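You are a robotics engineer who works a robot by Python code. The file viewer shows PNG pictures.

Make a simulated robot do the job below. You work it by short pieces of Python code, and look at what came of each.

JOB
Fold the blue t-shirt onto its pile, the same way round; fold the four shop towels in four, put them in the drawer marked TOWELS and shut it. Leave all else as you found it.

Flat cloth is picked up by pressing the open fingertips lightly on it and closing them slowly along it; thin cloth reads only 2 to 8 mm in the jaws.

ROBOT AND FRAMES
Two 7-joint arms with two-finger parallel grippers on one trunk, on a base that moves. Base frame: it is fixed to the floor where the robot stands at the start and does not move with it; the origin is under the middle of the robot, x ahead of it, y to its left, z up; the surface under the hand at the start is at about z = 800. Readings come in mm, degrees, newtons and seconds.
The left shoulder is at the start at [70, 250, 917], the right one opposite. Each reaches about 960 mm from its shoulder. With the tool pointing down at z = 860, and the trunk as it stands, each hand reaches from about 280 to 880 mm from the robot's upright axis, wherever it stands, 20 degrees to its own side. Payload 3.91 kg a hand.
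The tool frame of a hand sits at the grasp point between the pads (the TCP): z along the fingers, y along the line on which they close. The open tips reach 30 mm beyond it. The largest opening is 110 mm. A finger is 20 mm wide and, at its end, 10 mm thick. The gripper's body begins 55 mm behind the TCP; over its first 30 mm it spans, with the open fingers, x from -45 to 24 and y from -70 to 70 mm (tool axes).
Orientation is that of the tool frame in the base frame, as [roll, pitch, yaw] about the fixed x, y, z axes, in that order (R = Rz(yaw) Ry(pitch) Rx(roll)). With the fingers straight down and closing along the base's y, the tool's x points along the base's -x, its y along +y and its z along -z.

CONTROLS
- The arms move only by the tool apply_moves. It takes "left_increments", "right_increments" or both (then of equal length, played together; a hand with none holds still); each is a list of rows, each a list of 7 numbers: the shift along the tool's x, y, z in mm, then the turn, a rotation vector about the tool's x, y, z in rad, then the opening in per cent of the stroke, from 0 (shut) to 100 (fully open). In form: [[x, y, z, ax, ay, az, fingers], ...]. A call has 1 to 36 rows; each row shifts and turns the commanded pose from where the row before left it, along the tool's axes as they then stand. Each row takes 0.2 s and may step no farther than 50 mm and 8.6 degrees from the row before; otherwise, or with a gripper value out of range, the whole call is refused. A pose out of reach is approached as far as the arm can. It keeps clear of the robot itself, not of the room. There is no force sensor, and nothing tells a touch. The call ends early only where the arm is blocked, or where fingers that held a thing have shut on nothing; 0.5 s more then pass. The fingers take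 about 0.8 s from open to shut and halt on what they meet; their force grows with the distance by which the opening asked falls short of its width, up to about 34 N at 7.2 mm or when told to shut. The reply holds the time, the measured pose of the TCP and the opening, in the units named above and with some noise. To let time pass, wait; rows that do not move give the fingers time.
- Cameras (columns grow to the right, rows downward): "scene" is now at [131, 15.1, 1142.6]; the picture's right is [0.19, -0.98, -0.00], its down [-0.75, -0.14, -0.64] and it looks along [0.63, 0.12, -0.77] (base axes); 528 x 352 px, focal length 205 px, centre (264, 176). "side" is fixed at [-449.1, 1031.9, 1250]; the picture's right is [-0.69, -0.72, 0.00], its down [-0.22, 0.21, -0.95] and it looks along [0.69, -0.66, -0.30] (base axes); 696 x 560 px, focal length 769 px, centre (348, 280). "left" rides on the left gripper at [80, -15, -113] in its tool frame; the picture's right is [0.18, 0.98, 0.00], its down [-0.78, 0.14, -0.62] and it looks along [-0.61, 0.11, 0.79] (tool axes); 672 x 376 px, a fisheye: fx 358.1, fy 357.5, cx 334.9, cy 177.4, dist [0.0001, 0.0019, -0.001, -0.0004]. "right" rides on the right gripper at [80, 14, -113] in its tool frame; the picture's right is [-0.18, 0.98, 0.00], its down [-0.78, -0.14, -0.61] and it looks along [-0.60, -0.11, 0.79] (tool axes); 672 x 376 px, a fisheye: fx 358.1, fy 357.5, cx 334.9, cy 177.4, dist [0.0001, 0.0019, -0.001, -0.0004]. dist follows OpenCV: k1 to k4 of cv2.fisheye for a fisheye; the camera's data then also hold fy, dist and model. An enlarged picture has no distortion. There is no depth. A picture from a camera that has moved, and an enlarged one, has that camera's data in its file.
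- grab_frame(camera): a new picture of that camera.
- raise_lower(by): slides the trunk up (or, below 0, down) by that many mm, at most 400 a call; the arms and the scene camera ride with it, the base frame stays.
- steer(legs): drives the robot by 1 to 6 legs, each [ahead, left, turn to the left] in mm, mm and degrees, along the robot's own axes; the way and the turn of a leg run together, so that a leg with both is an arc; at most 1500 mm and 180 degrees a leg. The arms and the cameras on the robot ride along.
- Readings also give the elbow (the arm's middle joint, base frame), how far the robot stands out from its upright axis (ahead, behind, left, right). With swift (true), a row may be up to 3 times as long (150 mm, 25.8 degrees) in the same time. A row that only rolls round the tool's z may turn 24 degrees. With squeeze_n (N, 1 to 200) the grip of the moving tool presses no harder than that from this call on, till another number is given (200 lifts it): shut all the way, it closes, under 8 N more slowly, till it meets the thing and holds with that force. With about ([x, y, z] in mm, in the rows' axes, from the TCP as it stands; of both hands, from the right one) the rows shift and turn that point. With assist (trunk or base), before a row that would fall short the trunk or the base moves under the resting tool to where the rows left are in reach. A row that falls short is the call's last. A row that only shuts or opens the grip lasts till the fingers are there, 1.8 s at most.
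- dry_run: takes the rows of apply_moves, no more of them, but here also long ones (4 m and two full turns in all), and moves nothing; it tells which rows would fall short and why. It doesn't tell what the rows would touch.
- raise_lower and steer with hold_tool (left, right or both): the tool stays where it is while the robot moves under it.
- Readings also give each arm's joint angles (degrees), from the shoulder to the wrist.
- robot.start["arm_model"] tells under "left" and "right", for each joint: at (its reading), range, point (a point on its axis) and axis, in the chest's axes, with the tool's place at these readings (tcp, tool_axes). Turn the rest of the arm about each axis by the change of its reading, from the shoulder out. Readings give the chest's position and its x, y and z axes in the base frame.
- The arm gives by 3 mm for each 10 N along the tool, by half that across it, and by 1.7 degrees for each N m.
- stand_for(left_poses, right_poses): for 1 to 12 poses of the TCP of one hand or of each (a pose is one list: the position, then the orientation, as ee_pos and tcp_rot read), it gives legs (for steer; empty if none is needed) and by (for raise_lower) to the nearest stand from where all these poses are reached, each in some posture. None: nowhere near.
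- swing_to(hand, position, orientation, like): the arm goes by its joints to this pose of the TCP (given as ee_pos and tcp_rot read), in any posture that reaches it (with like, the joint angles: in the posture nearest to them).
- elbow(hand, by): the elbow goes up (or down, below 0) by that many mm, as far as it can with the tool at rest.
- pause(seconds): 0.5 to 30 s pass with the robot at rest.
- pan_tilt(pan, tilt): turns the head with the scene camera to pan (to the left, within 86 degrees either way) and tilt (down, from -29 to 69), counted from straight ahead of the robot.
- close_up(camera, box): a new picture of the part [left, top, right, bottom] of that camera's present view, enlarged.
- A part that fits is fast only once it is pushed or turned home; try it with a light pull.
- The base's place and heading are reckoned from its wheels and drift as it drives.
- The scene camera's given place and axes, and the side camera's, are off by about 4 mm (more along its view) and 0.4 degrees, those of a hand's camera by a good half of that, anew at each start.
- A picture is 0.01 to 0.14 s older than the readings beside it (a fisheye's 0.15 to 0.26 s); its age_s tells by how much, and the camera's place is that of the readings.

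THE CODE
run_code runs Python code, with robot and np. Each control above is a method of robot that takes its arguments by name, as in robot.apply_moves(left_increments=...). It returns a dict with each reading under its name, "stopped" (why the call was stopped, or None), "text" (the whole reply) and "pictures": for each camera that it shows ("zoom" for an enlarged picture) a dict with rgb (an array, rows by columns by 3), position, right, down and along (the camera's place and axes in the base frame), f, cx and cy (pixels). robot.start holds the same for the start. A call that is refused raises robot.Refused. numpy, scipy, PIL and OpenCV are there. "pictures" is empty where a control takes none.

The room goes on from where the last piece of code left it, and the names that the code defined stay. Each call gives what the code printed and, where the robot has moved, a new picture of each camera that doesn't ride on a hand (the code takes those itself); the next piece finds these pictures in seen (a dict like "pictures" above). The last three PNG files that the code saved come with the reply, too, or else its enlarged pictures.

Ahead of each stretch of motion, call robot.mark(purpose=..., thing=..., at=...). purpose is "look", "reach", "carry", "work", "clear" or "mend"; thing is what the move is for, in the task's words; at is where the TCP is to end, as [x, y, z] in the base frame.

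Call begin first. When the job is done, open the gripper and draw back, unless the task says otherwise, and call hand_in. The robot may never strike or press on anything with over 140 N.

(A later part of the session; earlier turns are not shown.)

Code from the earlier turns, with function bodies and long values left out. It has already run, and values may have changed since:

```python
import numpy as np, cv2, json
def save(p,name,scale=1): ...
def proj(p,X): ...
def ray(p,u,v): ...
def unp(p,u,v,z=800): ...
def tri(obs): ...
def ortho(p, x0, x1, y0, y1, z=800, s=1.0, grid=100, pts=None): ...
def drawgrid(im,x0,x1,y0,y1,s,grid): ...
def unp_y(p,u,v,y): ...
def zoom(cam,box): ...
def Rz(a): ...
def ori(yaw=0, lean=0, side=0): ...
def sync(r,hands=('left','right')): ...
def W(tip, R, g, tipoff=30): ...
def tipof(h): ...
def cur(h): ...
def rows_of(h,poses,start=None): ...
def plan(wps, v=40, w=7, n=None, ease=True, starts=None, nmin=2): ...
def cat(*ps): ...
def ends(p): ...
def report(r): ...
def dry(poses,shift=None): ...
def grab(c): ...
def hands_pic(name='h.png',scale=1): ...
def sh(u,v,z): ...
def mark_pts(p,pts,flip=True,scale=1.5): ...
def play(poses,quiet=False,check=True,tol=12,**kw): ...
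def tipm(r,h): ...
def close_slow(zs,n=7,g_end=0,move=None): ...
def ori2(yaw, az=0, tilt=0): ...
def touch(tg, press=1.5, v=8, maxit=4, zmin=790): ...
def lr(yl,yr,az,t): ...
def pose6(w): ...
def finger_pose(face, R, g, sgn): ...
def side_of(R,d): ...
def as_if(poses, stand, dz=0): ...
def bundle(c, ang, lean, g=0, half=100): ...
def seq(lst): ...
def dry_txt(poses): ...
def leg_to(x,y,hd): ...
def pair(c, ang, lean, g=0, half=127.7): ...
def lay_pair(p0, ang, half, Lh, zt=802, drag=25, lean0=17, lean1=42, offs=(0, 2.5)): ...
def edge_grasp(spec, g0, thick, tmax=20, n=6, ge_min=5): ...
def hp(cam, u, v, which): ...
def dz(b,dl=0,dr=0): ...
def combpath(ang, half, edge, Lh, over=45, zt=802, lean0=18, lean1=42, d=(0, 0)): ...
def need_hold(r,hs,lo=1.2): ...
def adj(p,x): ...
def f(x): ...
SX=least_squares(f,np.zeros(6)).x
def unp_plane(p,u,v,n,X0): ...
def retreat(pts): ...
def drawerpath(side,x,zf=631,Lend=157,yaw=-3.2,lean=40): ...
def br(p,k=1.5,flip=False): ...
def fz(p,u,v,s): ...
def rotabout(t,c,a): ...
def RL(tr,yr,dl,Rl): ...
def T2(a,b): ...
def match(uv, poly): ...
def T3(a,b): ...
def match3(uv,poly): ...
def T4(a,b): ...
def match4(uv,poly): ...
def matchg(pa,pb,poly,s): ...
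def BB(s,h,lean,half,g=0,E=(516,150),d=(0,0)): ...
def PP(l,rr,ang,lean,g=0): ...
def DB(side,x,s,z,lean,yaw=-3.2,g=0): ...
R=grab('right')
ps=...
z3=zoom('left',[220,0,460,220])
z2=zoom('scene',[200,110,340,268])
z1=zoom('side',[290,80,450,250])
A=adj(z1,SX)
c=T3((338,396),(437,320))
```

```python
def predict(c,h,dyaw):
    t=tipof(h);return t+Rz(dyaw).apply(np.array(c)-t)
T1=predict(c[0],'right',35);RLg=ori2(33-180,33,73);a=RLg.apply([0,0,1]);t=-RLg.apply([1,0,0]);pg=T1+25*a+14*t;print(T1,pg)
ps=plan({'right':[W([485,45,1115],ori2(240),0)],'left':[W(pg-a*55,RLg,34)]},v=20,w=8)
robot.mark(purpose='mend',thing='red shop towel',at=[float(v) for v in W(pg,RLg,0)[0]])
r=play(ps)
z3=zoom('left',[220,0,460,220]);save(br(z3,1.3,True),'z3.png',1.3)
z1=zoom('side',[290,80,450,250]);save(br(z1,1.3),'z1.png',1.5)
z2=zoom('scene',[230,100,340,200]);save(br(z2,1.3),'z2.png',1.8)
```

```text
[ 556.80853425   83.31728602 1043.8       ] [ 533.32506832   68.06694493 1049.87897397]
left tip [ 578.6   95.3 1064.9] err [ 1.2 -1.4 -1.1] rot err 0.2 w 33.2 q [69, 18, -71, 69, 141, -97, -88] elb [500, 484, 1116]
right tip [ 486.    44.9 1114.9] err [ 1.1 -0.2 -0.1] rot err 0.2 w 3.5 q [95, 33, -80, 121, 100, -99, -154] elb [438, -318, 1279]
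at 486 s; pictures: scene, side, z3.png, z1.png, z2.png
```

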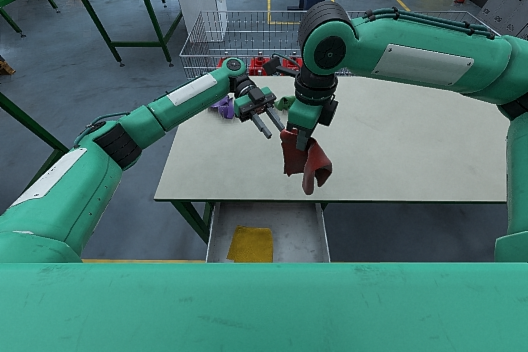

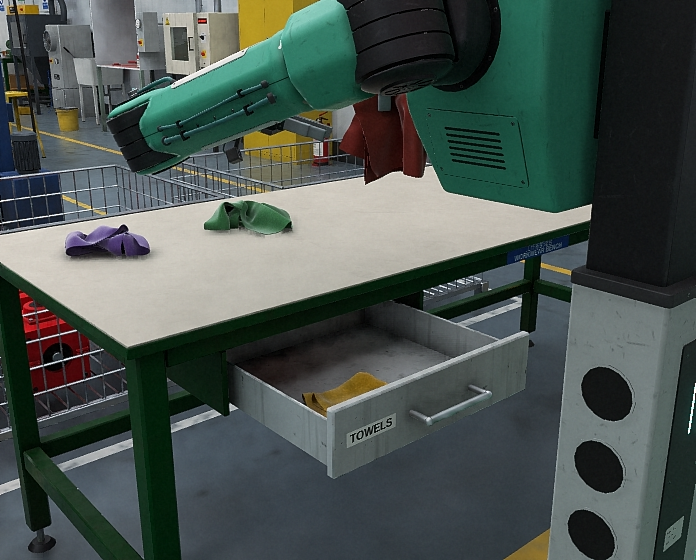

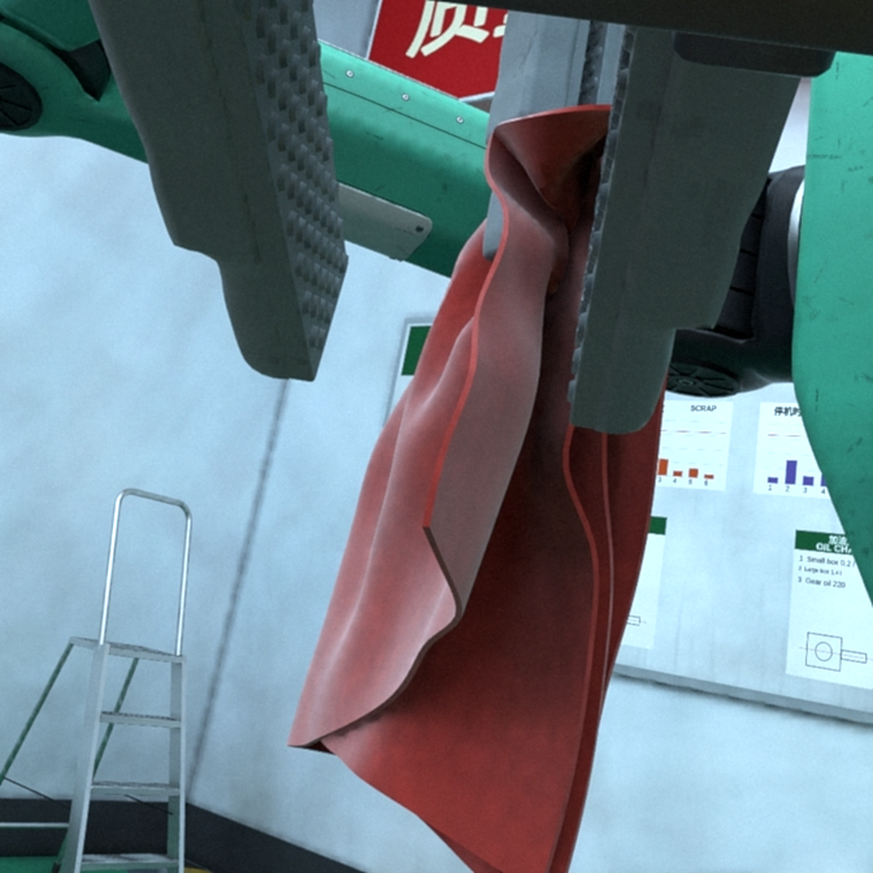

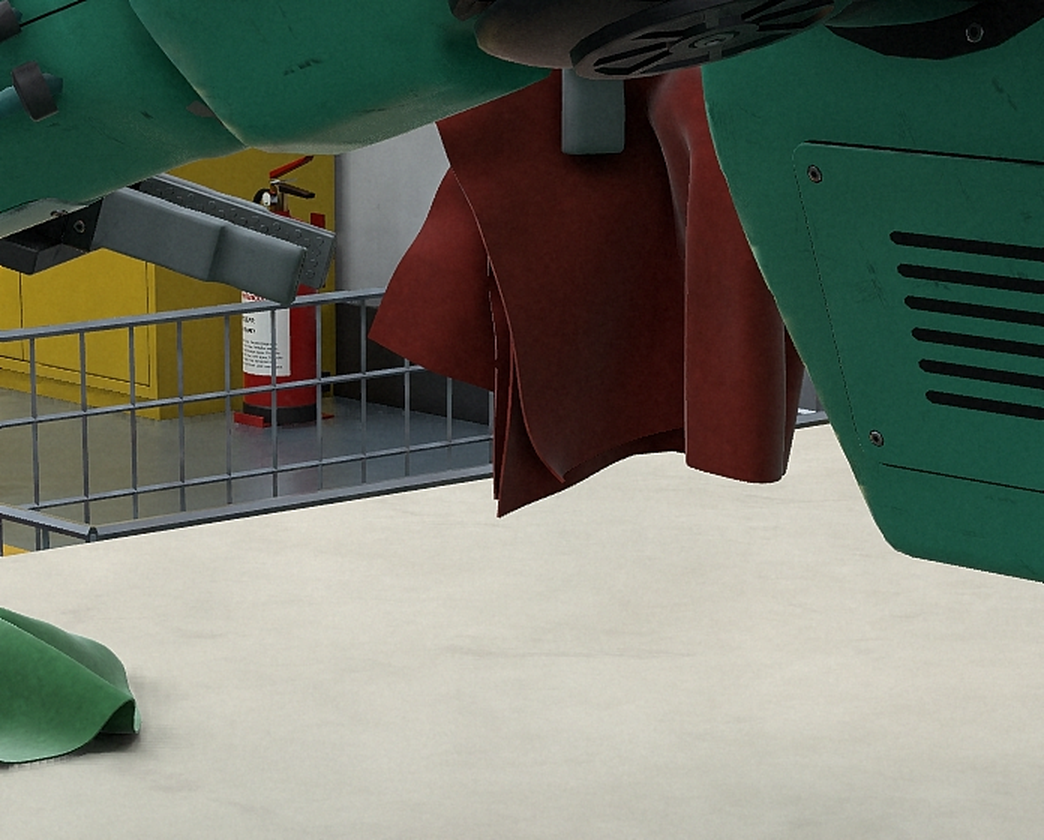

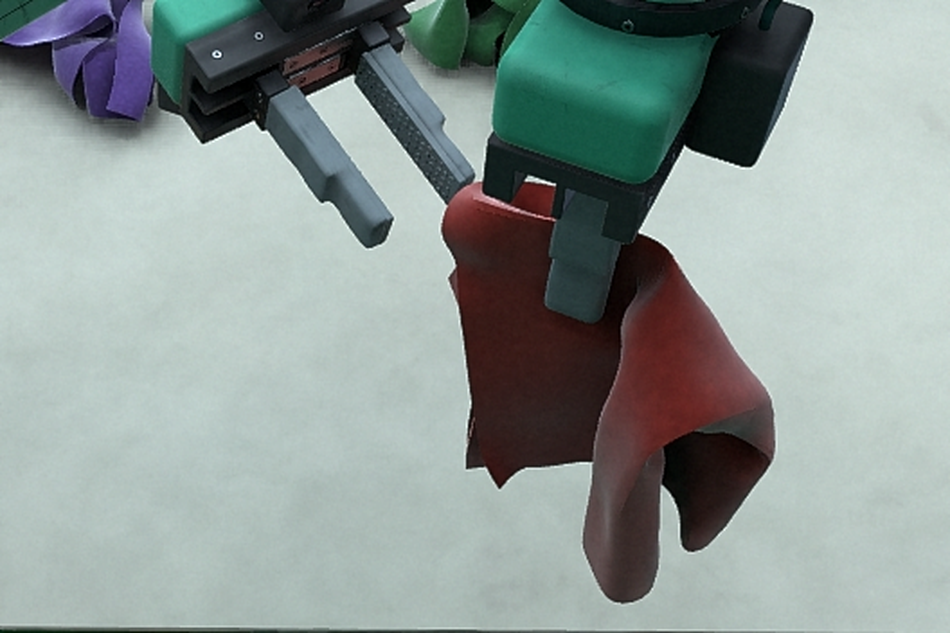

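```python
A=adj(z1,SX);c=T3((426,527),(369,337));print(c,matchg(fz(z3,459,612,1.3),A,[(369,337),(415,362),(490,390)],1.5))
pg=c[0]+25*a+14*t;print(pg)
r=play(plan({'left':[W(pg-a*30,RLg,30),W(pg,RLg,28)]},v=18),quiet=True)
p,R_,g=cur('left');r=play({'left':[(p,R_,g) for g in (18,8,0,0)]});need_hold(r,['left'])
z3=zoom('left',[250,20,430,200]);save(br(z3,1.3,True),'z3a.png',1.0)
z1=zoom('side',[290,80,450,250]);save(br(z1,1.3),'z1.png',1.2)
```

```text
(array([ 557.1,   77.9, 1042.5]), 1.1) (array([ 523.5,   62.7, 1030. ]), 0.0, array([465., 381.]))
[ 533.61653407   62.64965891 1048.57897397]
left tip [ 534.5   61.3 1048.1] err [ 0.9 -1.4 -0.6] rot err 0.4 w 1.9 q [67, 17, -73, 76, 139, -90, -86] elb [495, 480, 1099]
right tip [ 485.8   44.8 1114.9] err [ 0.9 -0.3 -0.1] rot err 0.2 w 3.5 q [95, 33, -80, 121, 100, -99, -153] elb [438, -318, 1278]
at 495 s; pictures: scene, side, z3a.png, z1.png
```

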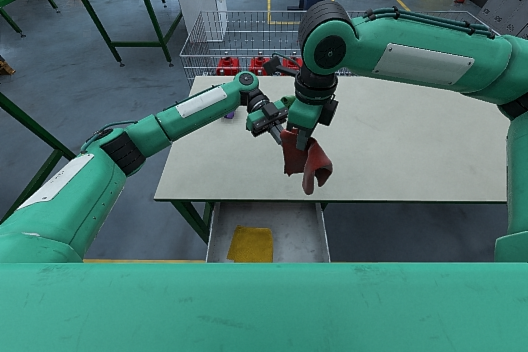

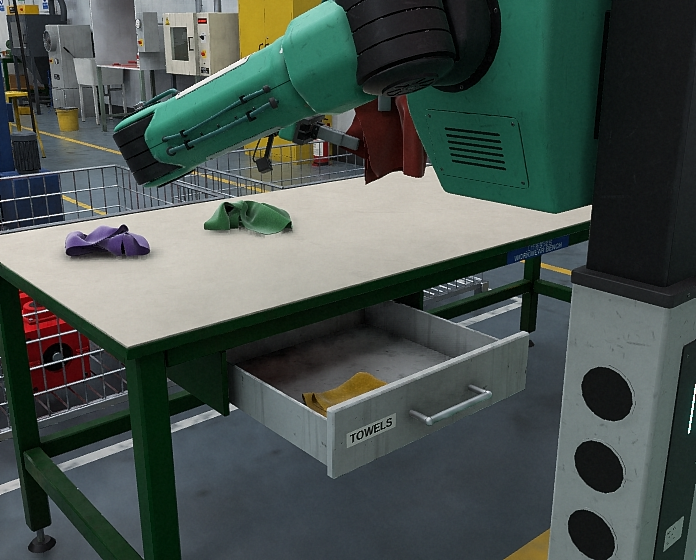

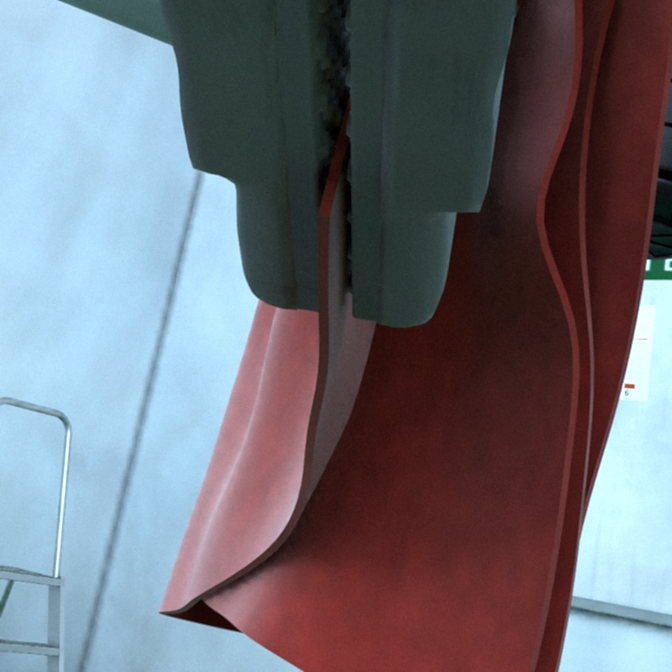

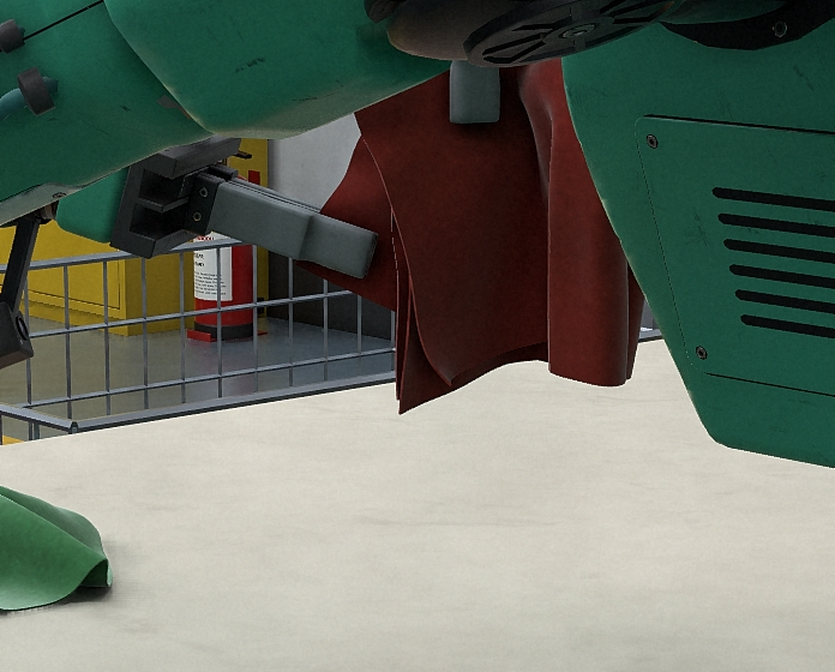

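```python
robot.mark(purpose='mend',thing='red shop towel',at=[520,175,1310])
p1=plan({'left':[W([540,80,1150],ori2(-140,40,66),0),W([538,100,1222],ori2(-132,48,56),0)],'right':[W([487,42,1195],ori2(232),0),W([490,38,1245],ori2(222),0)]},v=34,w=8)
e=ends(p1);p2={'left':[e['left']]*2,'right':[(e['right'][0],e['right'][1],24)]*2}
p3=plan({'left':[W([534,130,1250],ori2(-124,56,40),0),W([522,172,1278],ori2(-108,72,8),0),W([520,175,1280],ori2(-100),0)],
 'right':[W([490,-10,1285],ori2(200,-40,10),30),W([540,-80,1130],ori2(145,-60,48),36),W([560,-10,1010],ori2(100,-80,86),40)]},v=38,w=8.2,starts=ends(p2))
pp=cat(p1,p2,p3);print(len(pp['left']));dry(pp)
r=play(pp)
z3=zoom('right',[170,0,470,260]);save(br(z3,1.3,True),'z3.png',1.3)
z2=zoom('scene',[190,50,330,210]);save(br(z2,1.4),'z2.png',1.8)
z1=zoom('side',[250,30,450,270]);save(br(z1,1.4),'z1.png',1.5)
```

```text
28
every row is in reach
left tip [ 522.  174. 1280.] err [ 2.2 -1.   0. ] rot err 0.4 w 1.9 q [119, 25, -86, 102, 120, -100, -16] elb [461, 534, 1428]
right tip [ 561.1  -10.1 1009.8] err [ 1.  -0.1 -0.2] rot err 0.2 w 40.8 q [53, 54, -71, 95, 158, -64, -99] elb [290, -423, 1101]
at 504 s; pictures: scene, side, z3.png, z2.png, z1.png
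```

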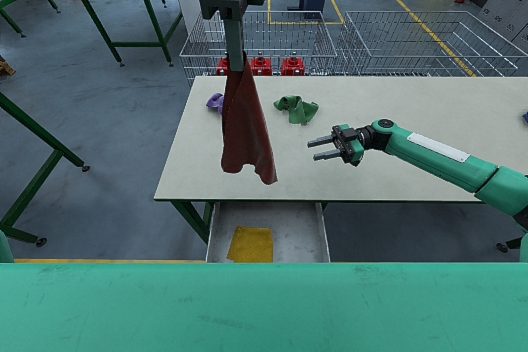

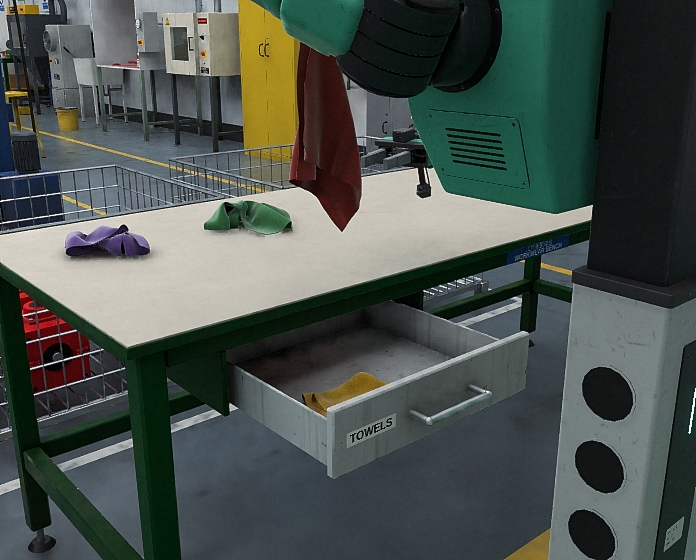

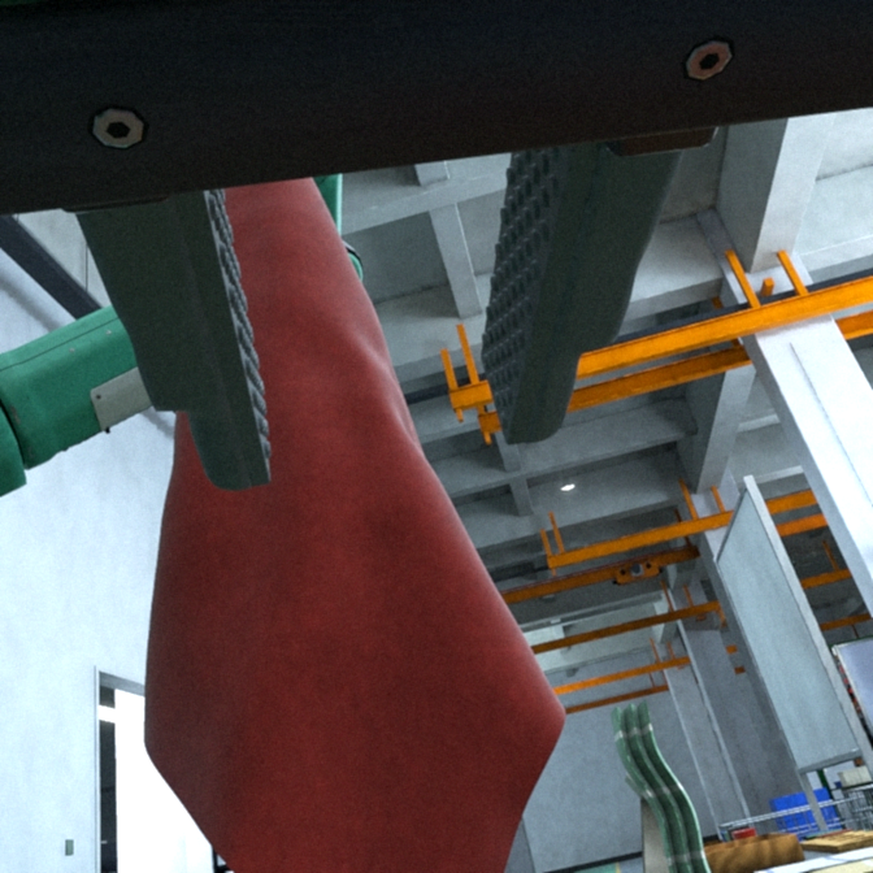

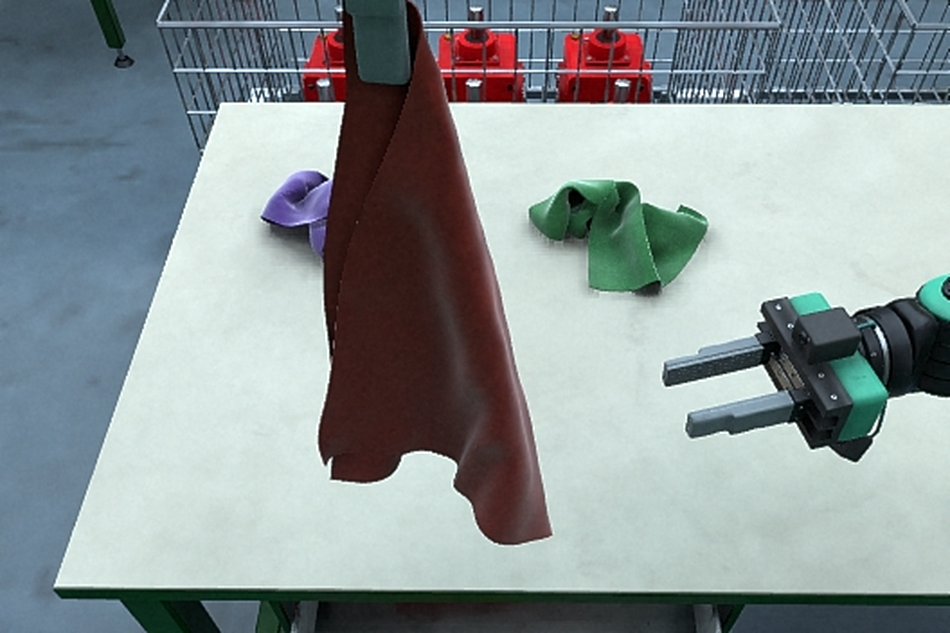

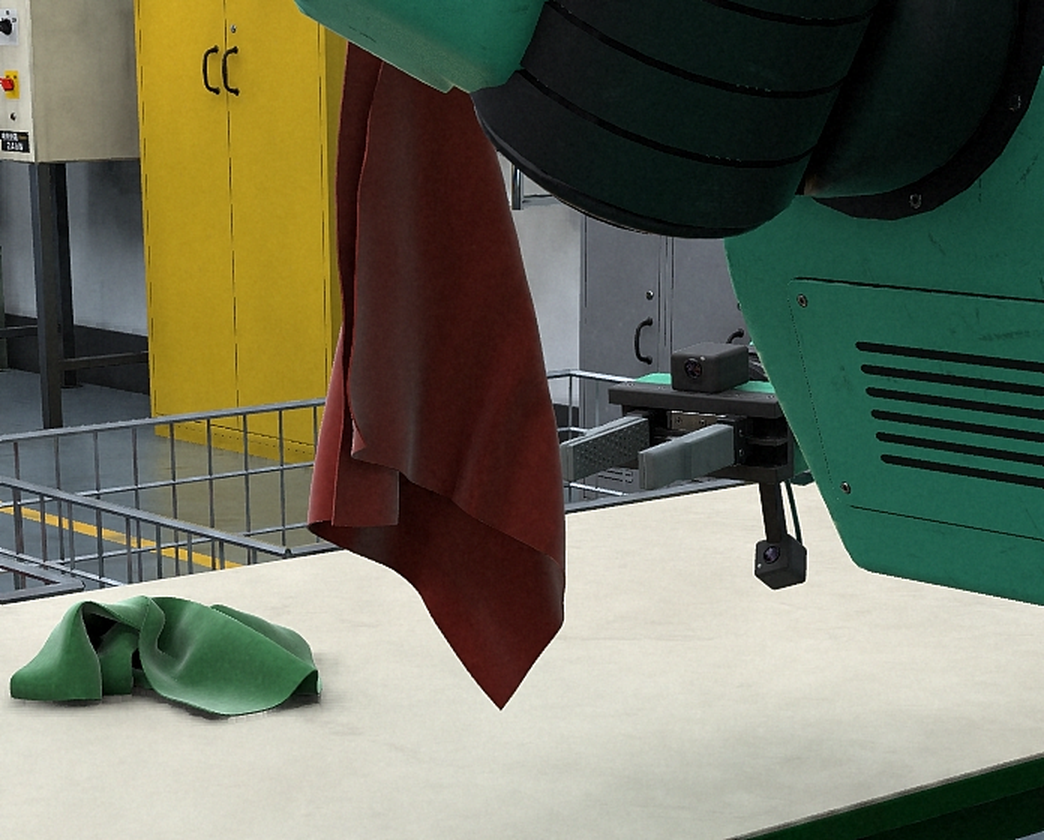

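```python
z2=zoom('scene',[210,140,270,190]);save(br(z2,1.6),'z2.png',1.5)
z1=zoom('side',[280,125,350,195]);save(br(z1,1.6),'z1.png',1.3)
```

```text
at 505 s; pictures: z2.png, z1.png
```

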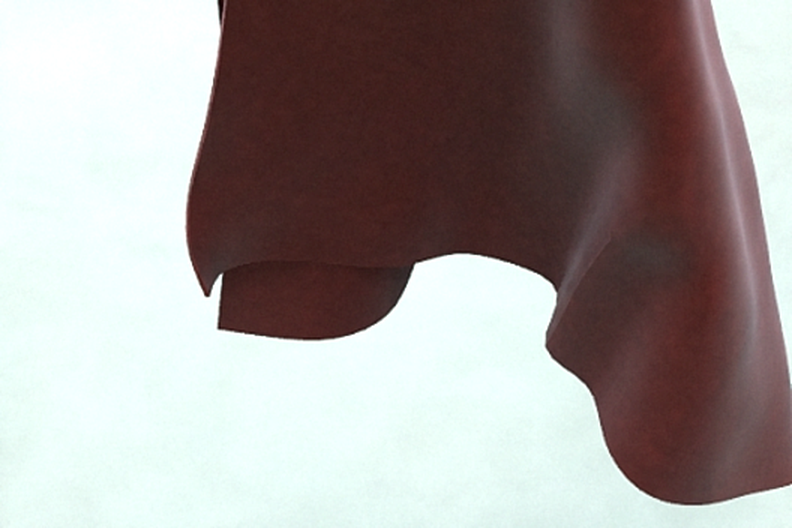

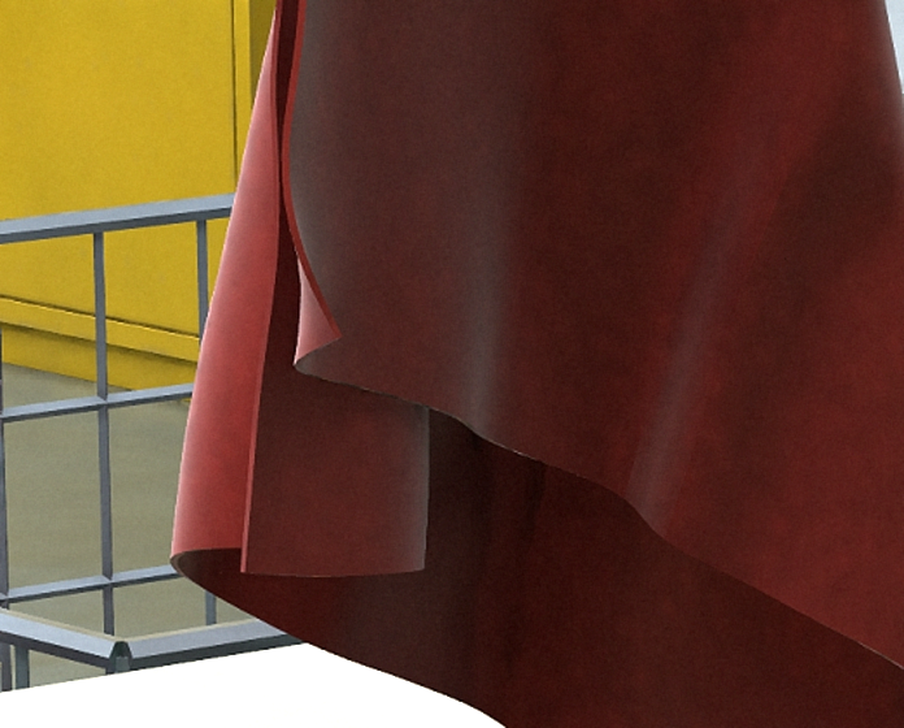

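```python
A=adj(z1,SX)
c=T4((207,296),(340,337));print('tip',c)
e1=[(297,367),(430,407),(480,437),(620,495)]
for uv in [(225,270),(290,261),(400,265)]: print(uv,match4(uv,e1))
print('edge',match4((188,215),[(340,337),(300,250),(286,180),(292,100),(300,0)]),match4((205,125),[(340,337),(300,250),(286,180),(292,100),(300,0)]))
print('B1',T4((218,328),(243,571)),match4((320,339),[(243,571),(330,576),(424,568)]),match4((221,275),[(243,571),(255,430),(268,300)]))
```

```text
tip (array([ 474.1,  232.4, 1055.2]), 1.8)
(225, 270) (array([ 486.6,  230.2, 1048.9]), 1.5)
(290, 261) (array([ 493.7,  216.7, 1044.2]), 0.2)
(400, 265) (array([ 497.6,  191.1, 1035.4]), 0.1)
edge (array([ 481.2,  234.2, 1079. ]), 0.0) (array([ 486.6,  226.5, 1102.8]), 0.2)
B1 (array([ 492. ,  237.3, 1017.8]), 1.4) (array([ 491.9,  213.3, 1013.3]), 0.0) (array([ 490.6,  233.1, 1043.6]), 0.1)
at 505 s; pictures: none, as the robot has not moved
```

```python
RRg=ori2(95,-85,86)
ps=plan({'left':[W([520,175,1280],ori2(-30,20,18),0),W([520,175,1283],ori2(40,40,48),0)],'right':[W([565,10,1025],ori2(98,-82,86),40),W([570,35,1040],RRg,40)]},v=30,w=8.2)
robot.mark(purpose='mend',thing='red shop towel',at=[570,5,1042])
r=play(ps)
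z3=zoom('right',[170,0,470,260]);save(br(z3,1.3,True),'z3.png',1.3)
z2=zoom('scene',[190,50,330,210]);save(br(z2,1.4),'z2.png',1.8)
z1=zoom('side',[250,30,450,270]);save(br(z1,1.4),'z1.png',1.5)
```

```text
left tip [ 521.5  175.5 1282.7] err [ 1.5  0.5 -0.4] rot err 0.3 w 1.9 q [109, 35, -88, 94, 153, -88, 107] elb [463, 597, 1355]
right tip [ 571.2   35.1 1041.3] err [1.3 0.1 1.2] rot err 0.1 w 40.8 q [42, 48, -52, 100, 144, -58, -84] elb [284, -397, 1047]
at 511 s; pictures: scene, side, z3.png, z2.png, z1.png
```

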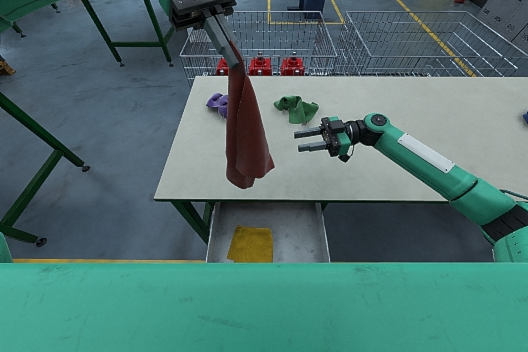

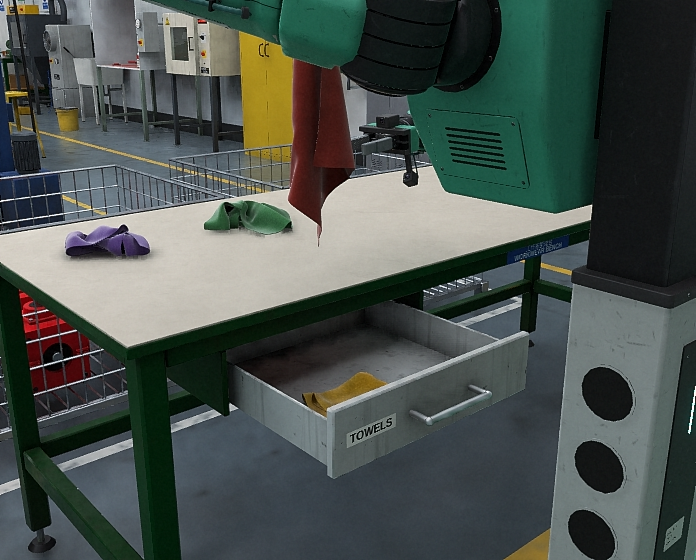

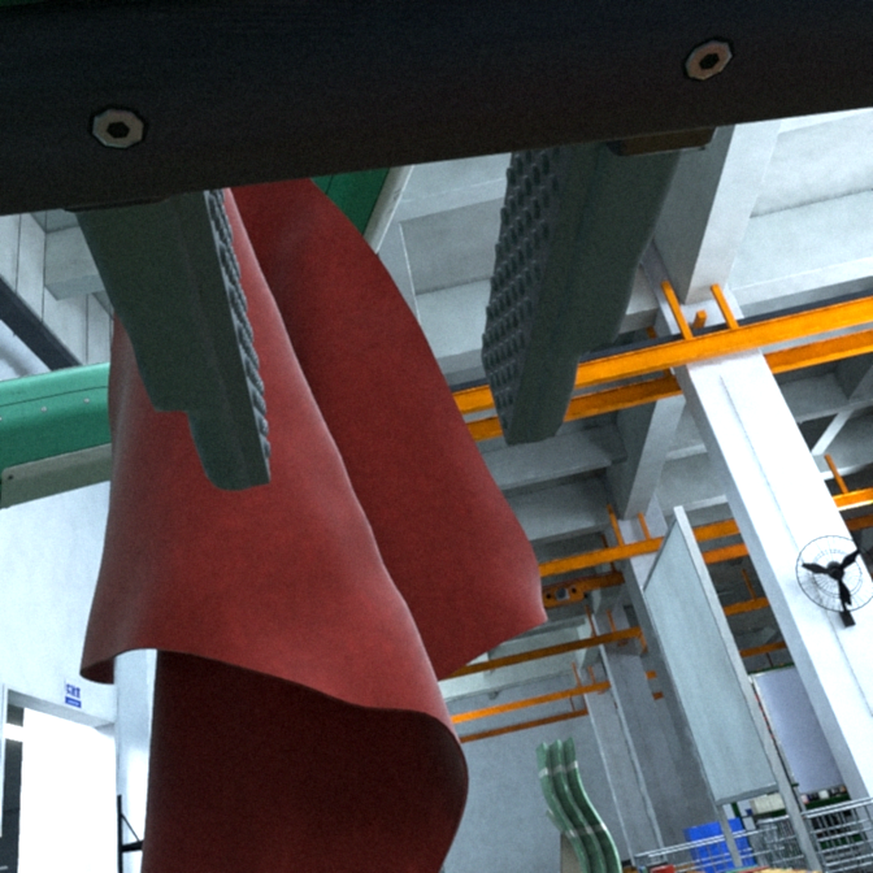

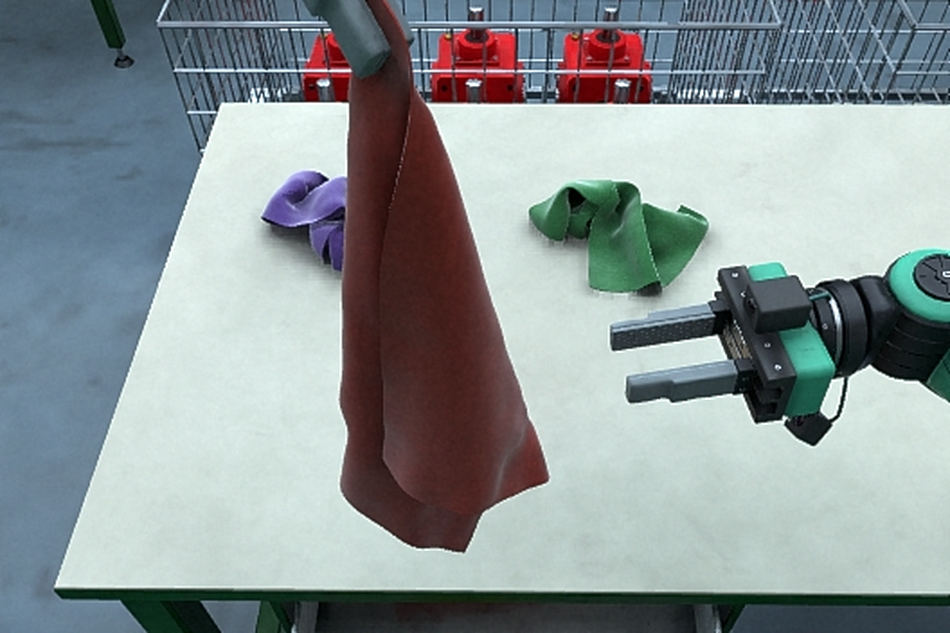

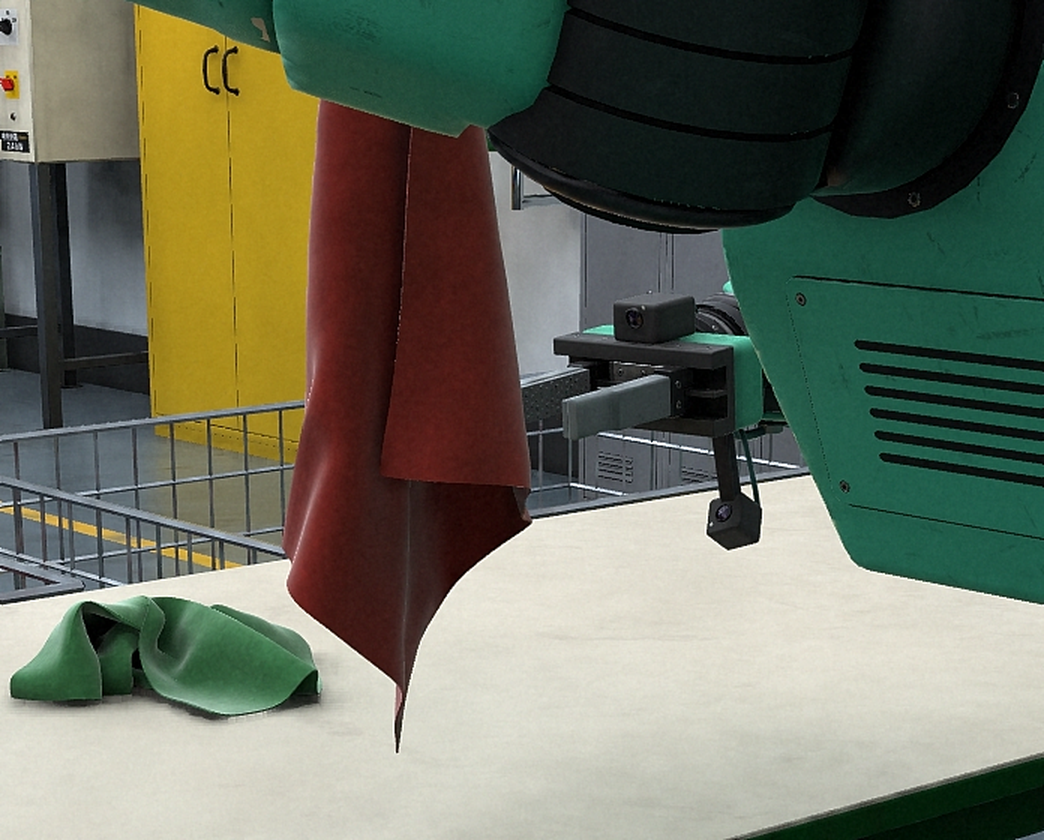

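```python
A=adj(z1,SX)
cand=np.array([unp(*fz(z3,546,621,1.3),z) for z in range(1005,1050,5)]);print(np.round(np.c_[cand,np.linalg.norm(cand-tipof('left'),axis=1)]))
im=br(z1,1.4).copy()
for q in proj(A,cand): cv2.circle(im,(int(q[0]),int(q[1])),2,(0,255,255),-1)
save(im,'z1.png',1.5)
im=br(z2,1.4).copy()
for q in proj(z2,cand): cv2.circle(im,(int(q[0]),int(q[1])),2,(0,255,255),-1)
save(im,'z2.png',1.8)
z5=zoom('side',[280,120,330,190]);save(br(z5,1.6),'z5.png',1.2)
```

```text
[[ 592.   52. 1005.  312.]
 [ 595.   77. 1010.  300.]
 [ 598.  101. 1015.  289.]
 [ 601.  126. 1020.  280.]
 [ 605.  150. 1025.  273.]
 [ 608.  175. 1030.  268.]
 [ 611.  200. 1035.  265.]
 [ 614.  224. 1040.  265.]
 [ 618.  249. 1045.  268.]]
at 514 s; pictures: z1.png, z2.png, z5.png
```

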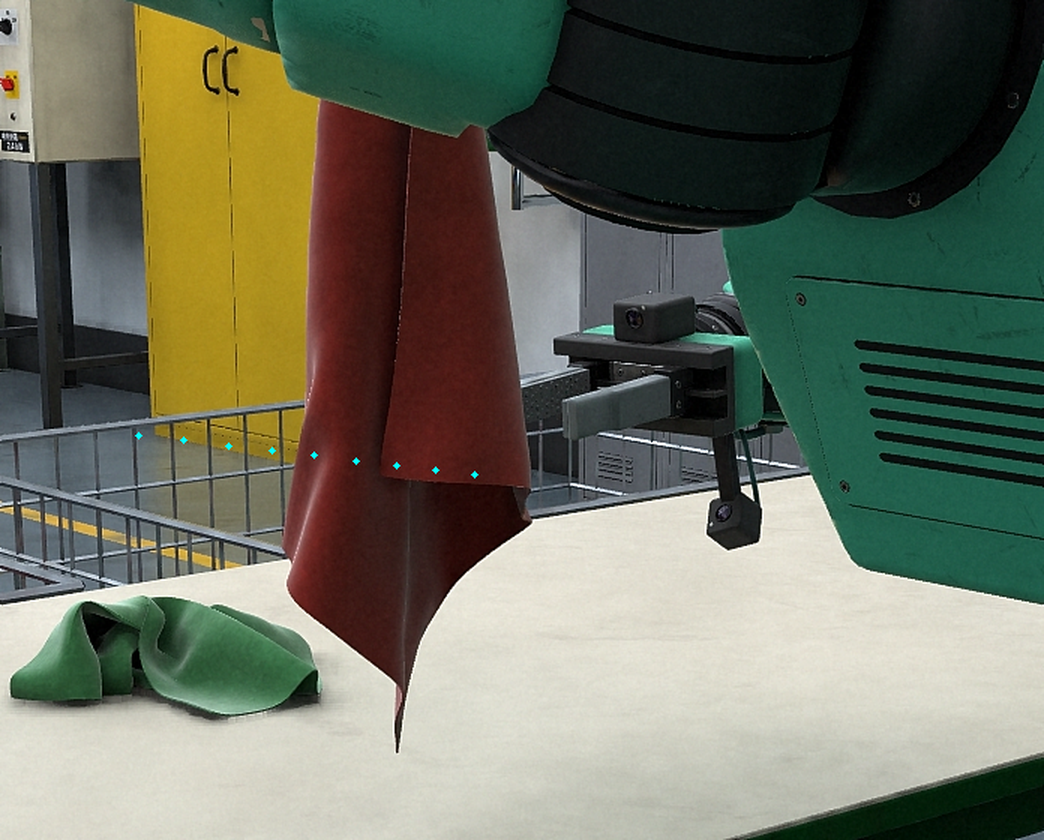

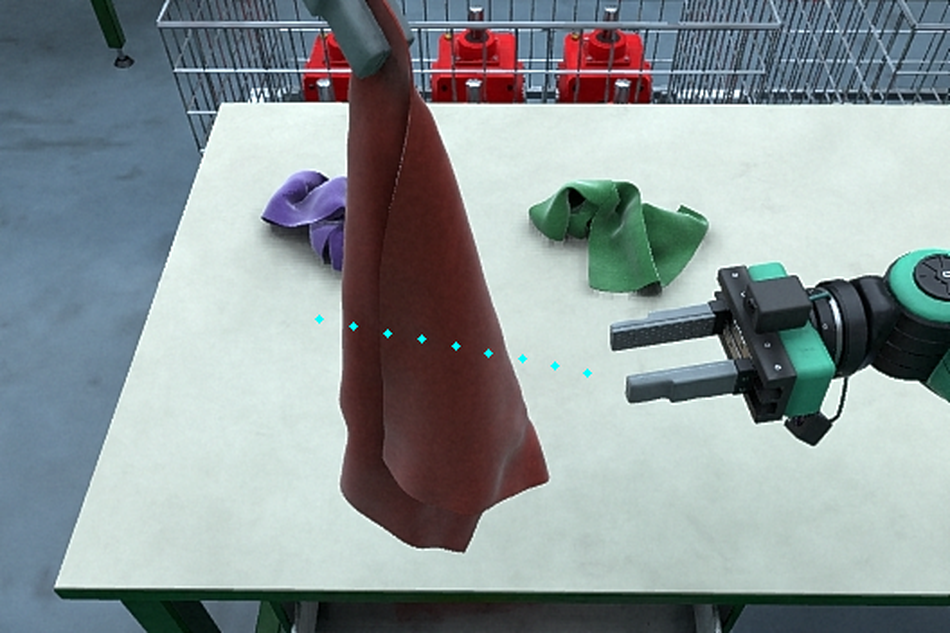

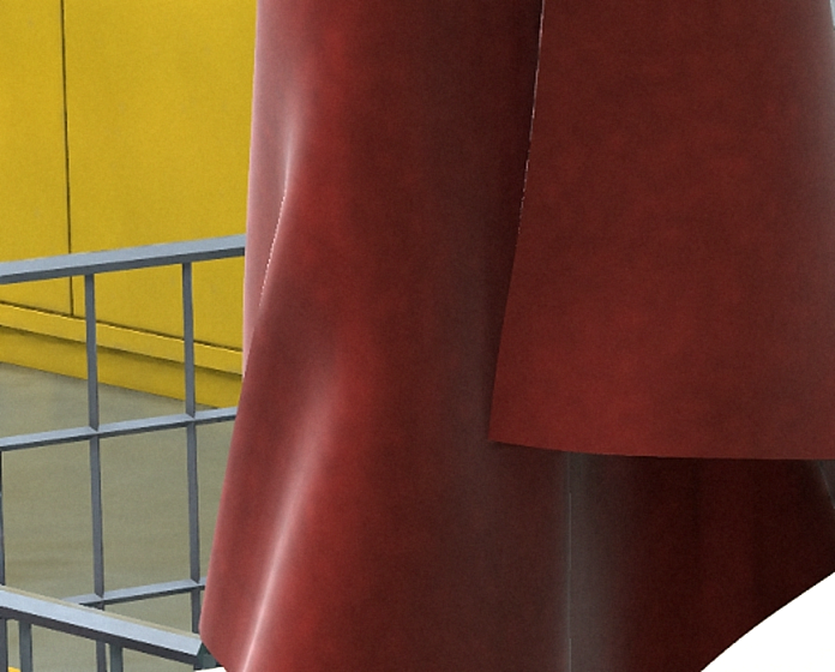

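```python
ps=plan({'left':[W([520,180,1283],ori2(0,0,48),0)],'right':[W([566,25,1040],RRg,40)]},v=30,w=7)
r=play(ps)
z3=zoom('right',[220,0,460,220]);save(br(z3,1.3,True),'z3.png',1.3)
z2=zoom('scene',[220,110,320,200]);save(br(z2,1.4),'z2.png',1.5)
z1=zoom('side',[270,100,400,240]);save(br(z1,1.4),'z1.png',1.5)
```

```text
left tip [ 522.2  179.5 1282.2] err [ 2.2 -0.5 -0.8] rot err 0.0 w 1.9 q [111, 20, -93, 79, 155, -115, 76] elb [496, 498, 1380]
right tip [ 566.7   25.3 1040.7] err [0.7 0.3 0.6] rot err 0.1 w 40.8 q [41, 50, -52, 101, 144, -58, -84] elb [277, -402, 1049]
at 520 s; pictures: scene, side, z3.png, z2.png, z1.png
```

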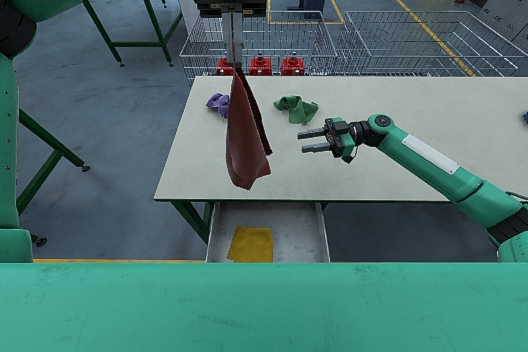

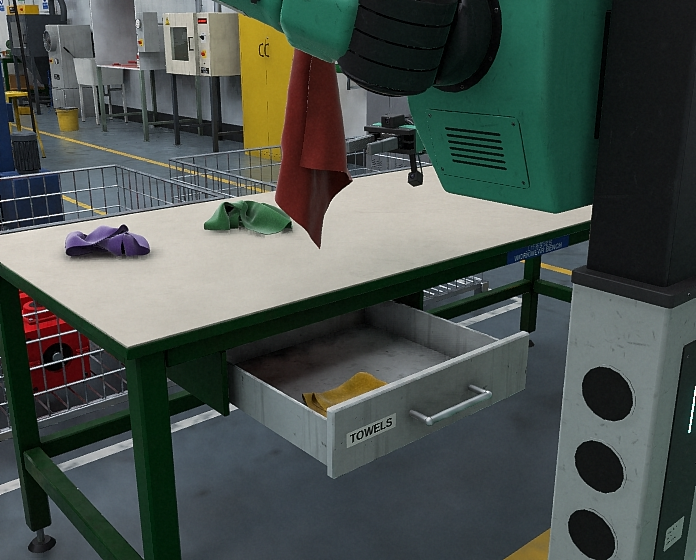

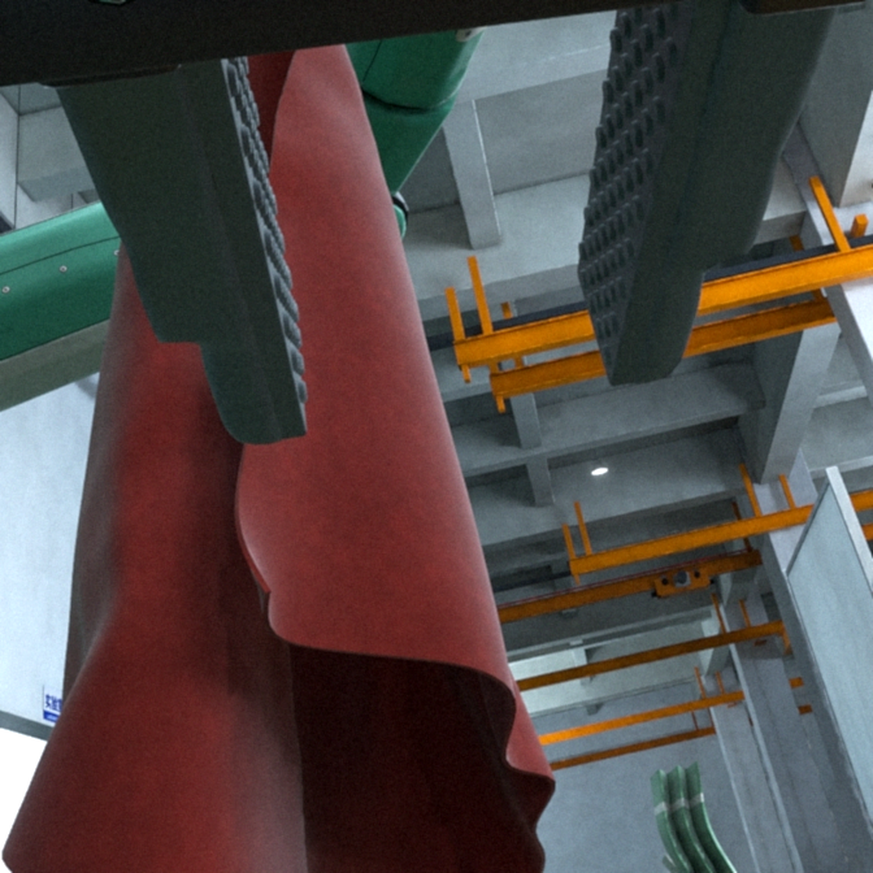

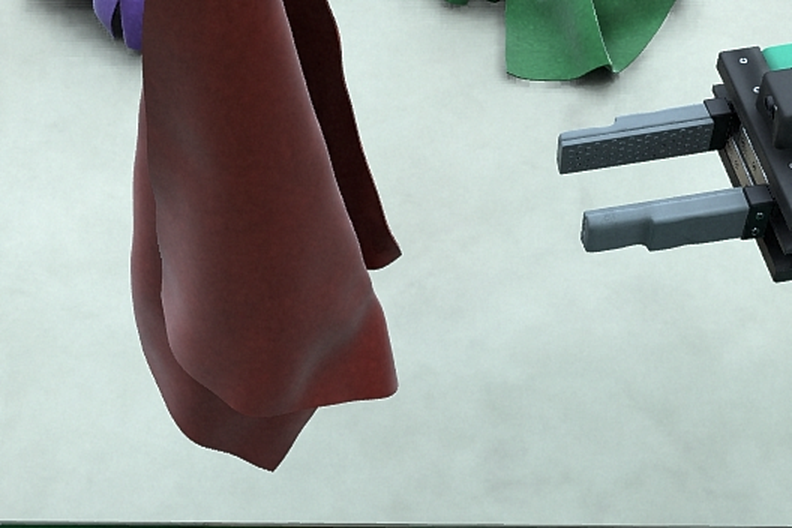

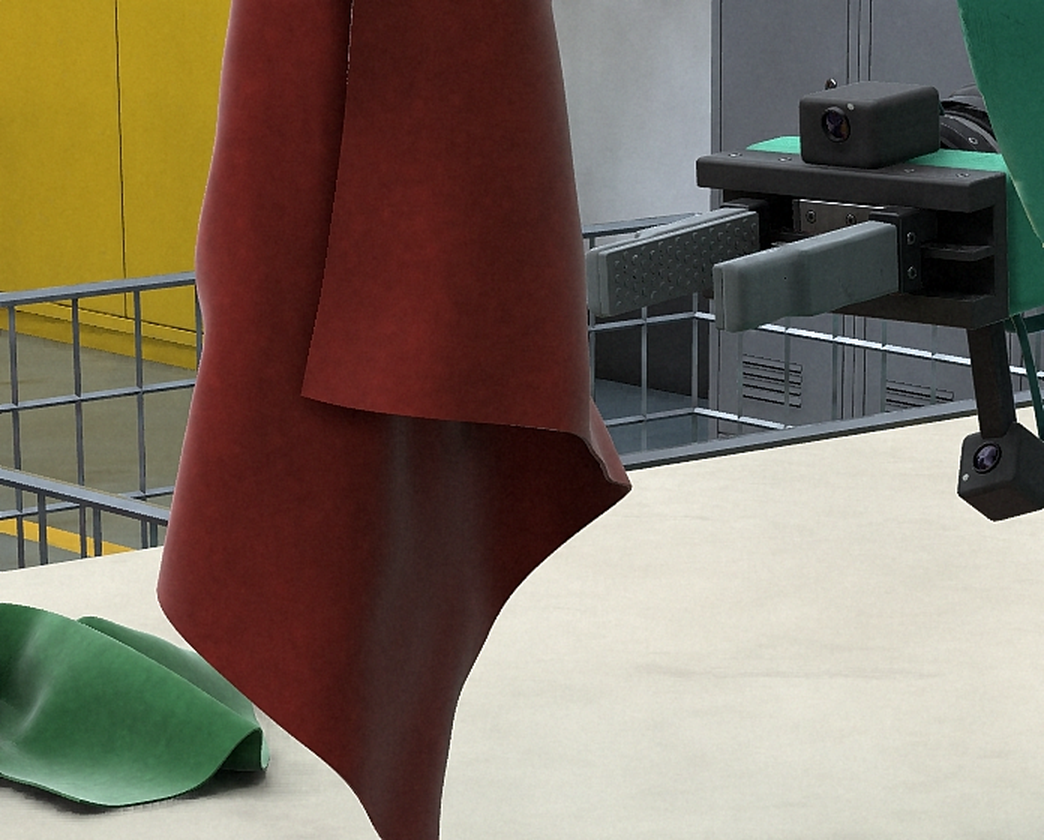

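```python
c,e=tri([fz(z3,269,595,1.3),(z2,401/1.5,255/1.5)]);print(c,e)
print(matchg(fz(z3,272,628,1.3),z2,[(401,255),(385,266),(368,269)],1.5),matchg(fz(z3,290,645,1.3),z2,[(401,255),(385,266),(368,269),(350,268)],1.5))
print('up edge',[matchg(fz(z3,u,v,1.3),z2,[(401,255),(385,215),(365,155),(345,80),(335,20)],1.5) for u,v in [(250,550),(237,500),(243,445)]])
for u,v in [(340,652),(400,657),(470,668),(510,690)]: print([np.round(unp(*fz(z3,u,v,1.3),z)).tolist() for z in (c[2]-12,c[2]-6,c[2])])
```

```text
[ 524.63617729  109.84305085 1039.07833848] [3.9351099486172685, 3.9351099486172862]
(array([ 521.1,  125. , 1035.9]), 3.0, array([368., 269.])) (array([ 524.4,  125.5, 1031.9]), 3.0, array([366., 269.]))
up edge [(array([ 520. ,  110.4, 1047.7]), 2.0, array([401., 255.])), (array([ 516.3,  111.5, 1057.7]), 0.1, array([400., 252.])), (array([ 517.7,  115.8, 1071.4]), 0.1, array([390., 228.]))]
[[532.0, 128.0, 1027.0], [528.0, 154.0, 1033.0], [525.0, 181.0, 1039.0]]
[[543.0, 144.0, 1027.0], [540.0, 172.0, 1033.0], [538.0, 200.0, 1039.0]]
[[557.0, 171.0, 1027.0], [556.0, 202.0, 1033.0], [555.0, 233.0, 1039.0]]
[[565.0, 210.0, 1027.0], [565.0, 245.0, 1033.0], [565.0, 281.0, 1039.0]]
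at 520 s; pictures: none, as the robot has not moved
```

```python
z3=zoom('right',[330,20,420,130]);save(br(z3,1.4,True),'z3.png',1.3)
z2=zoom('scene',[250,130,290,170]);save(br(z2,1.8),'z2.png',1.5)
```

```text
at 523 s; pictures: z3.png, z2.png
```

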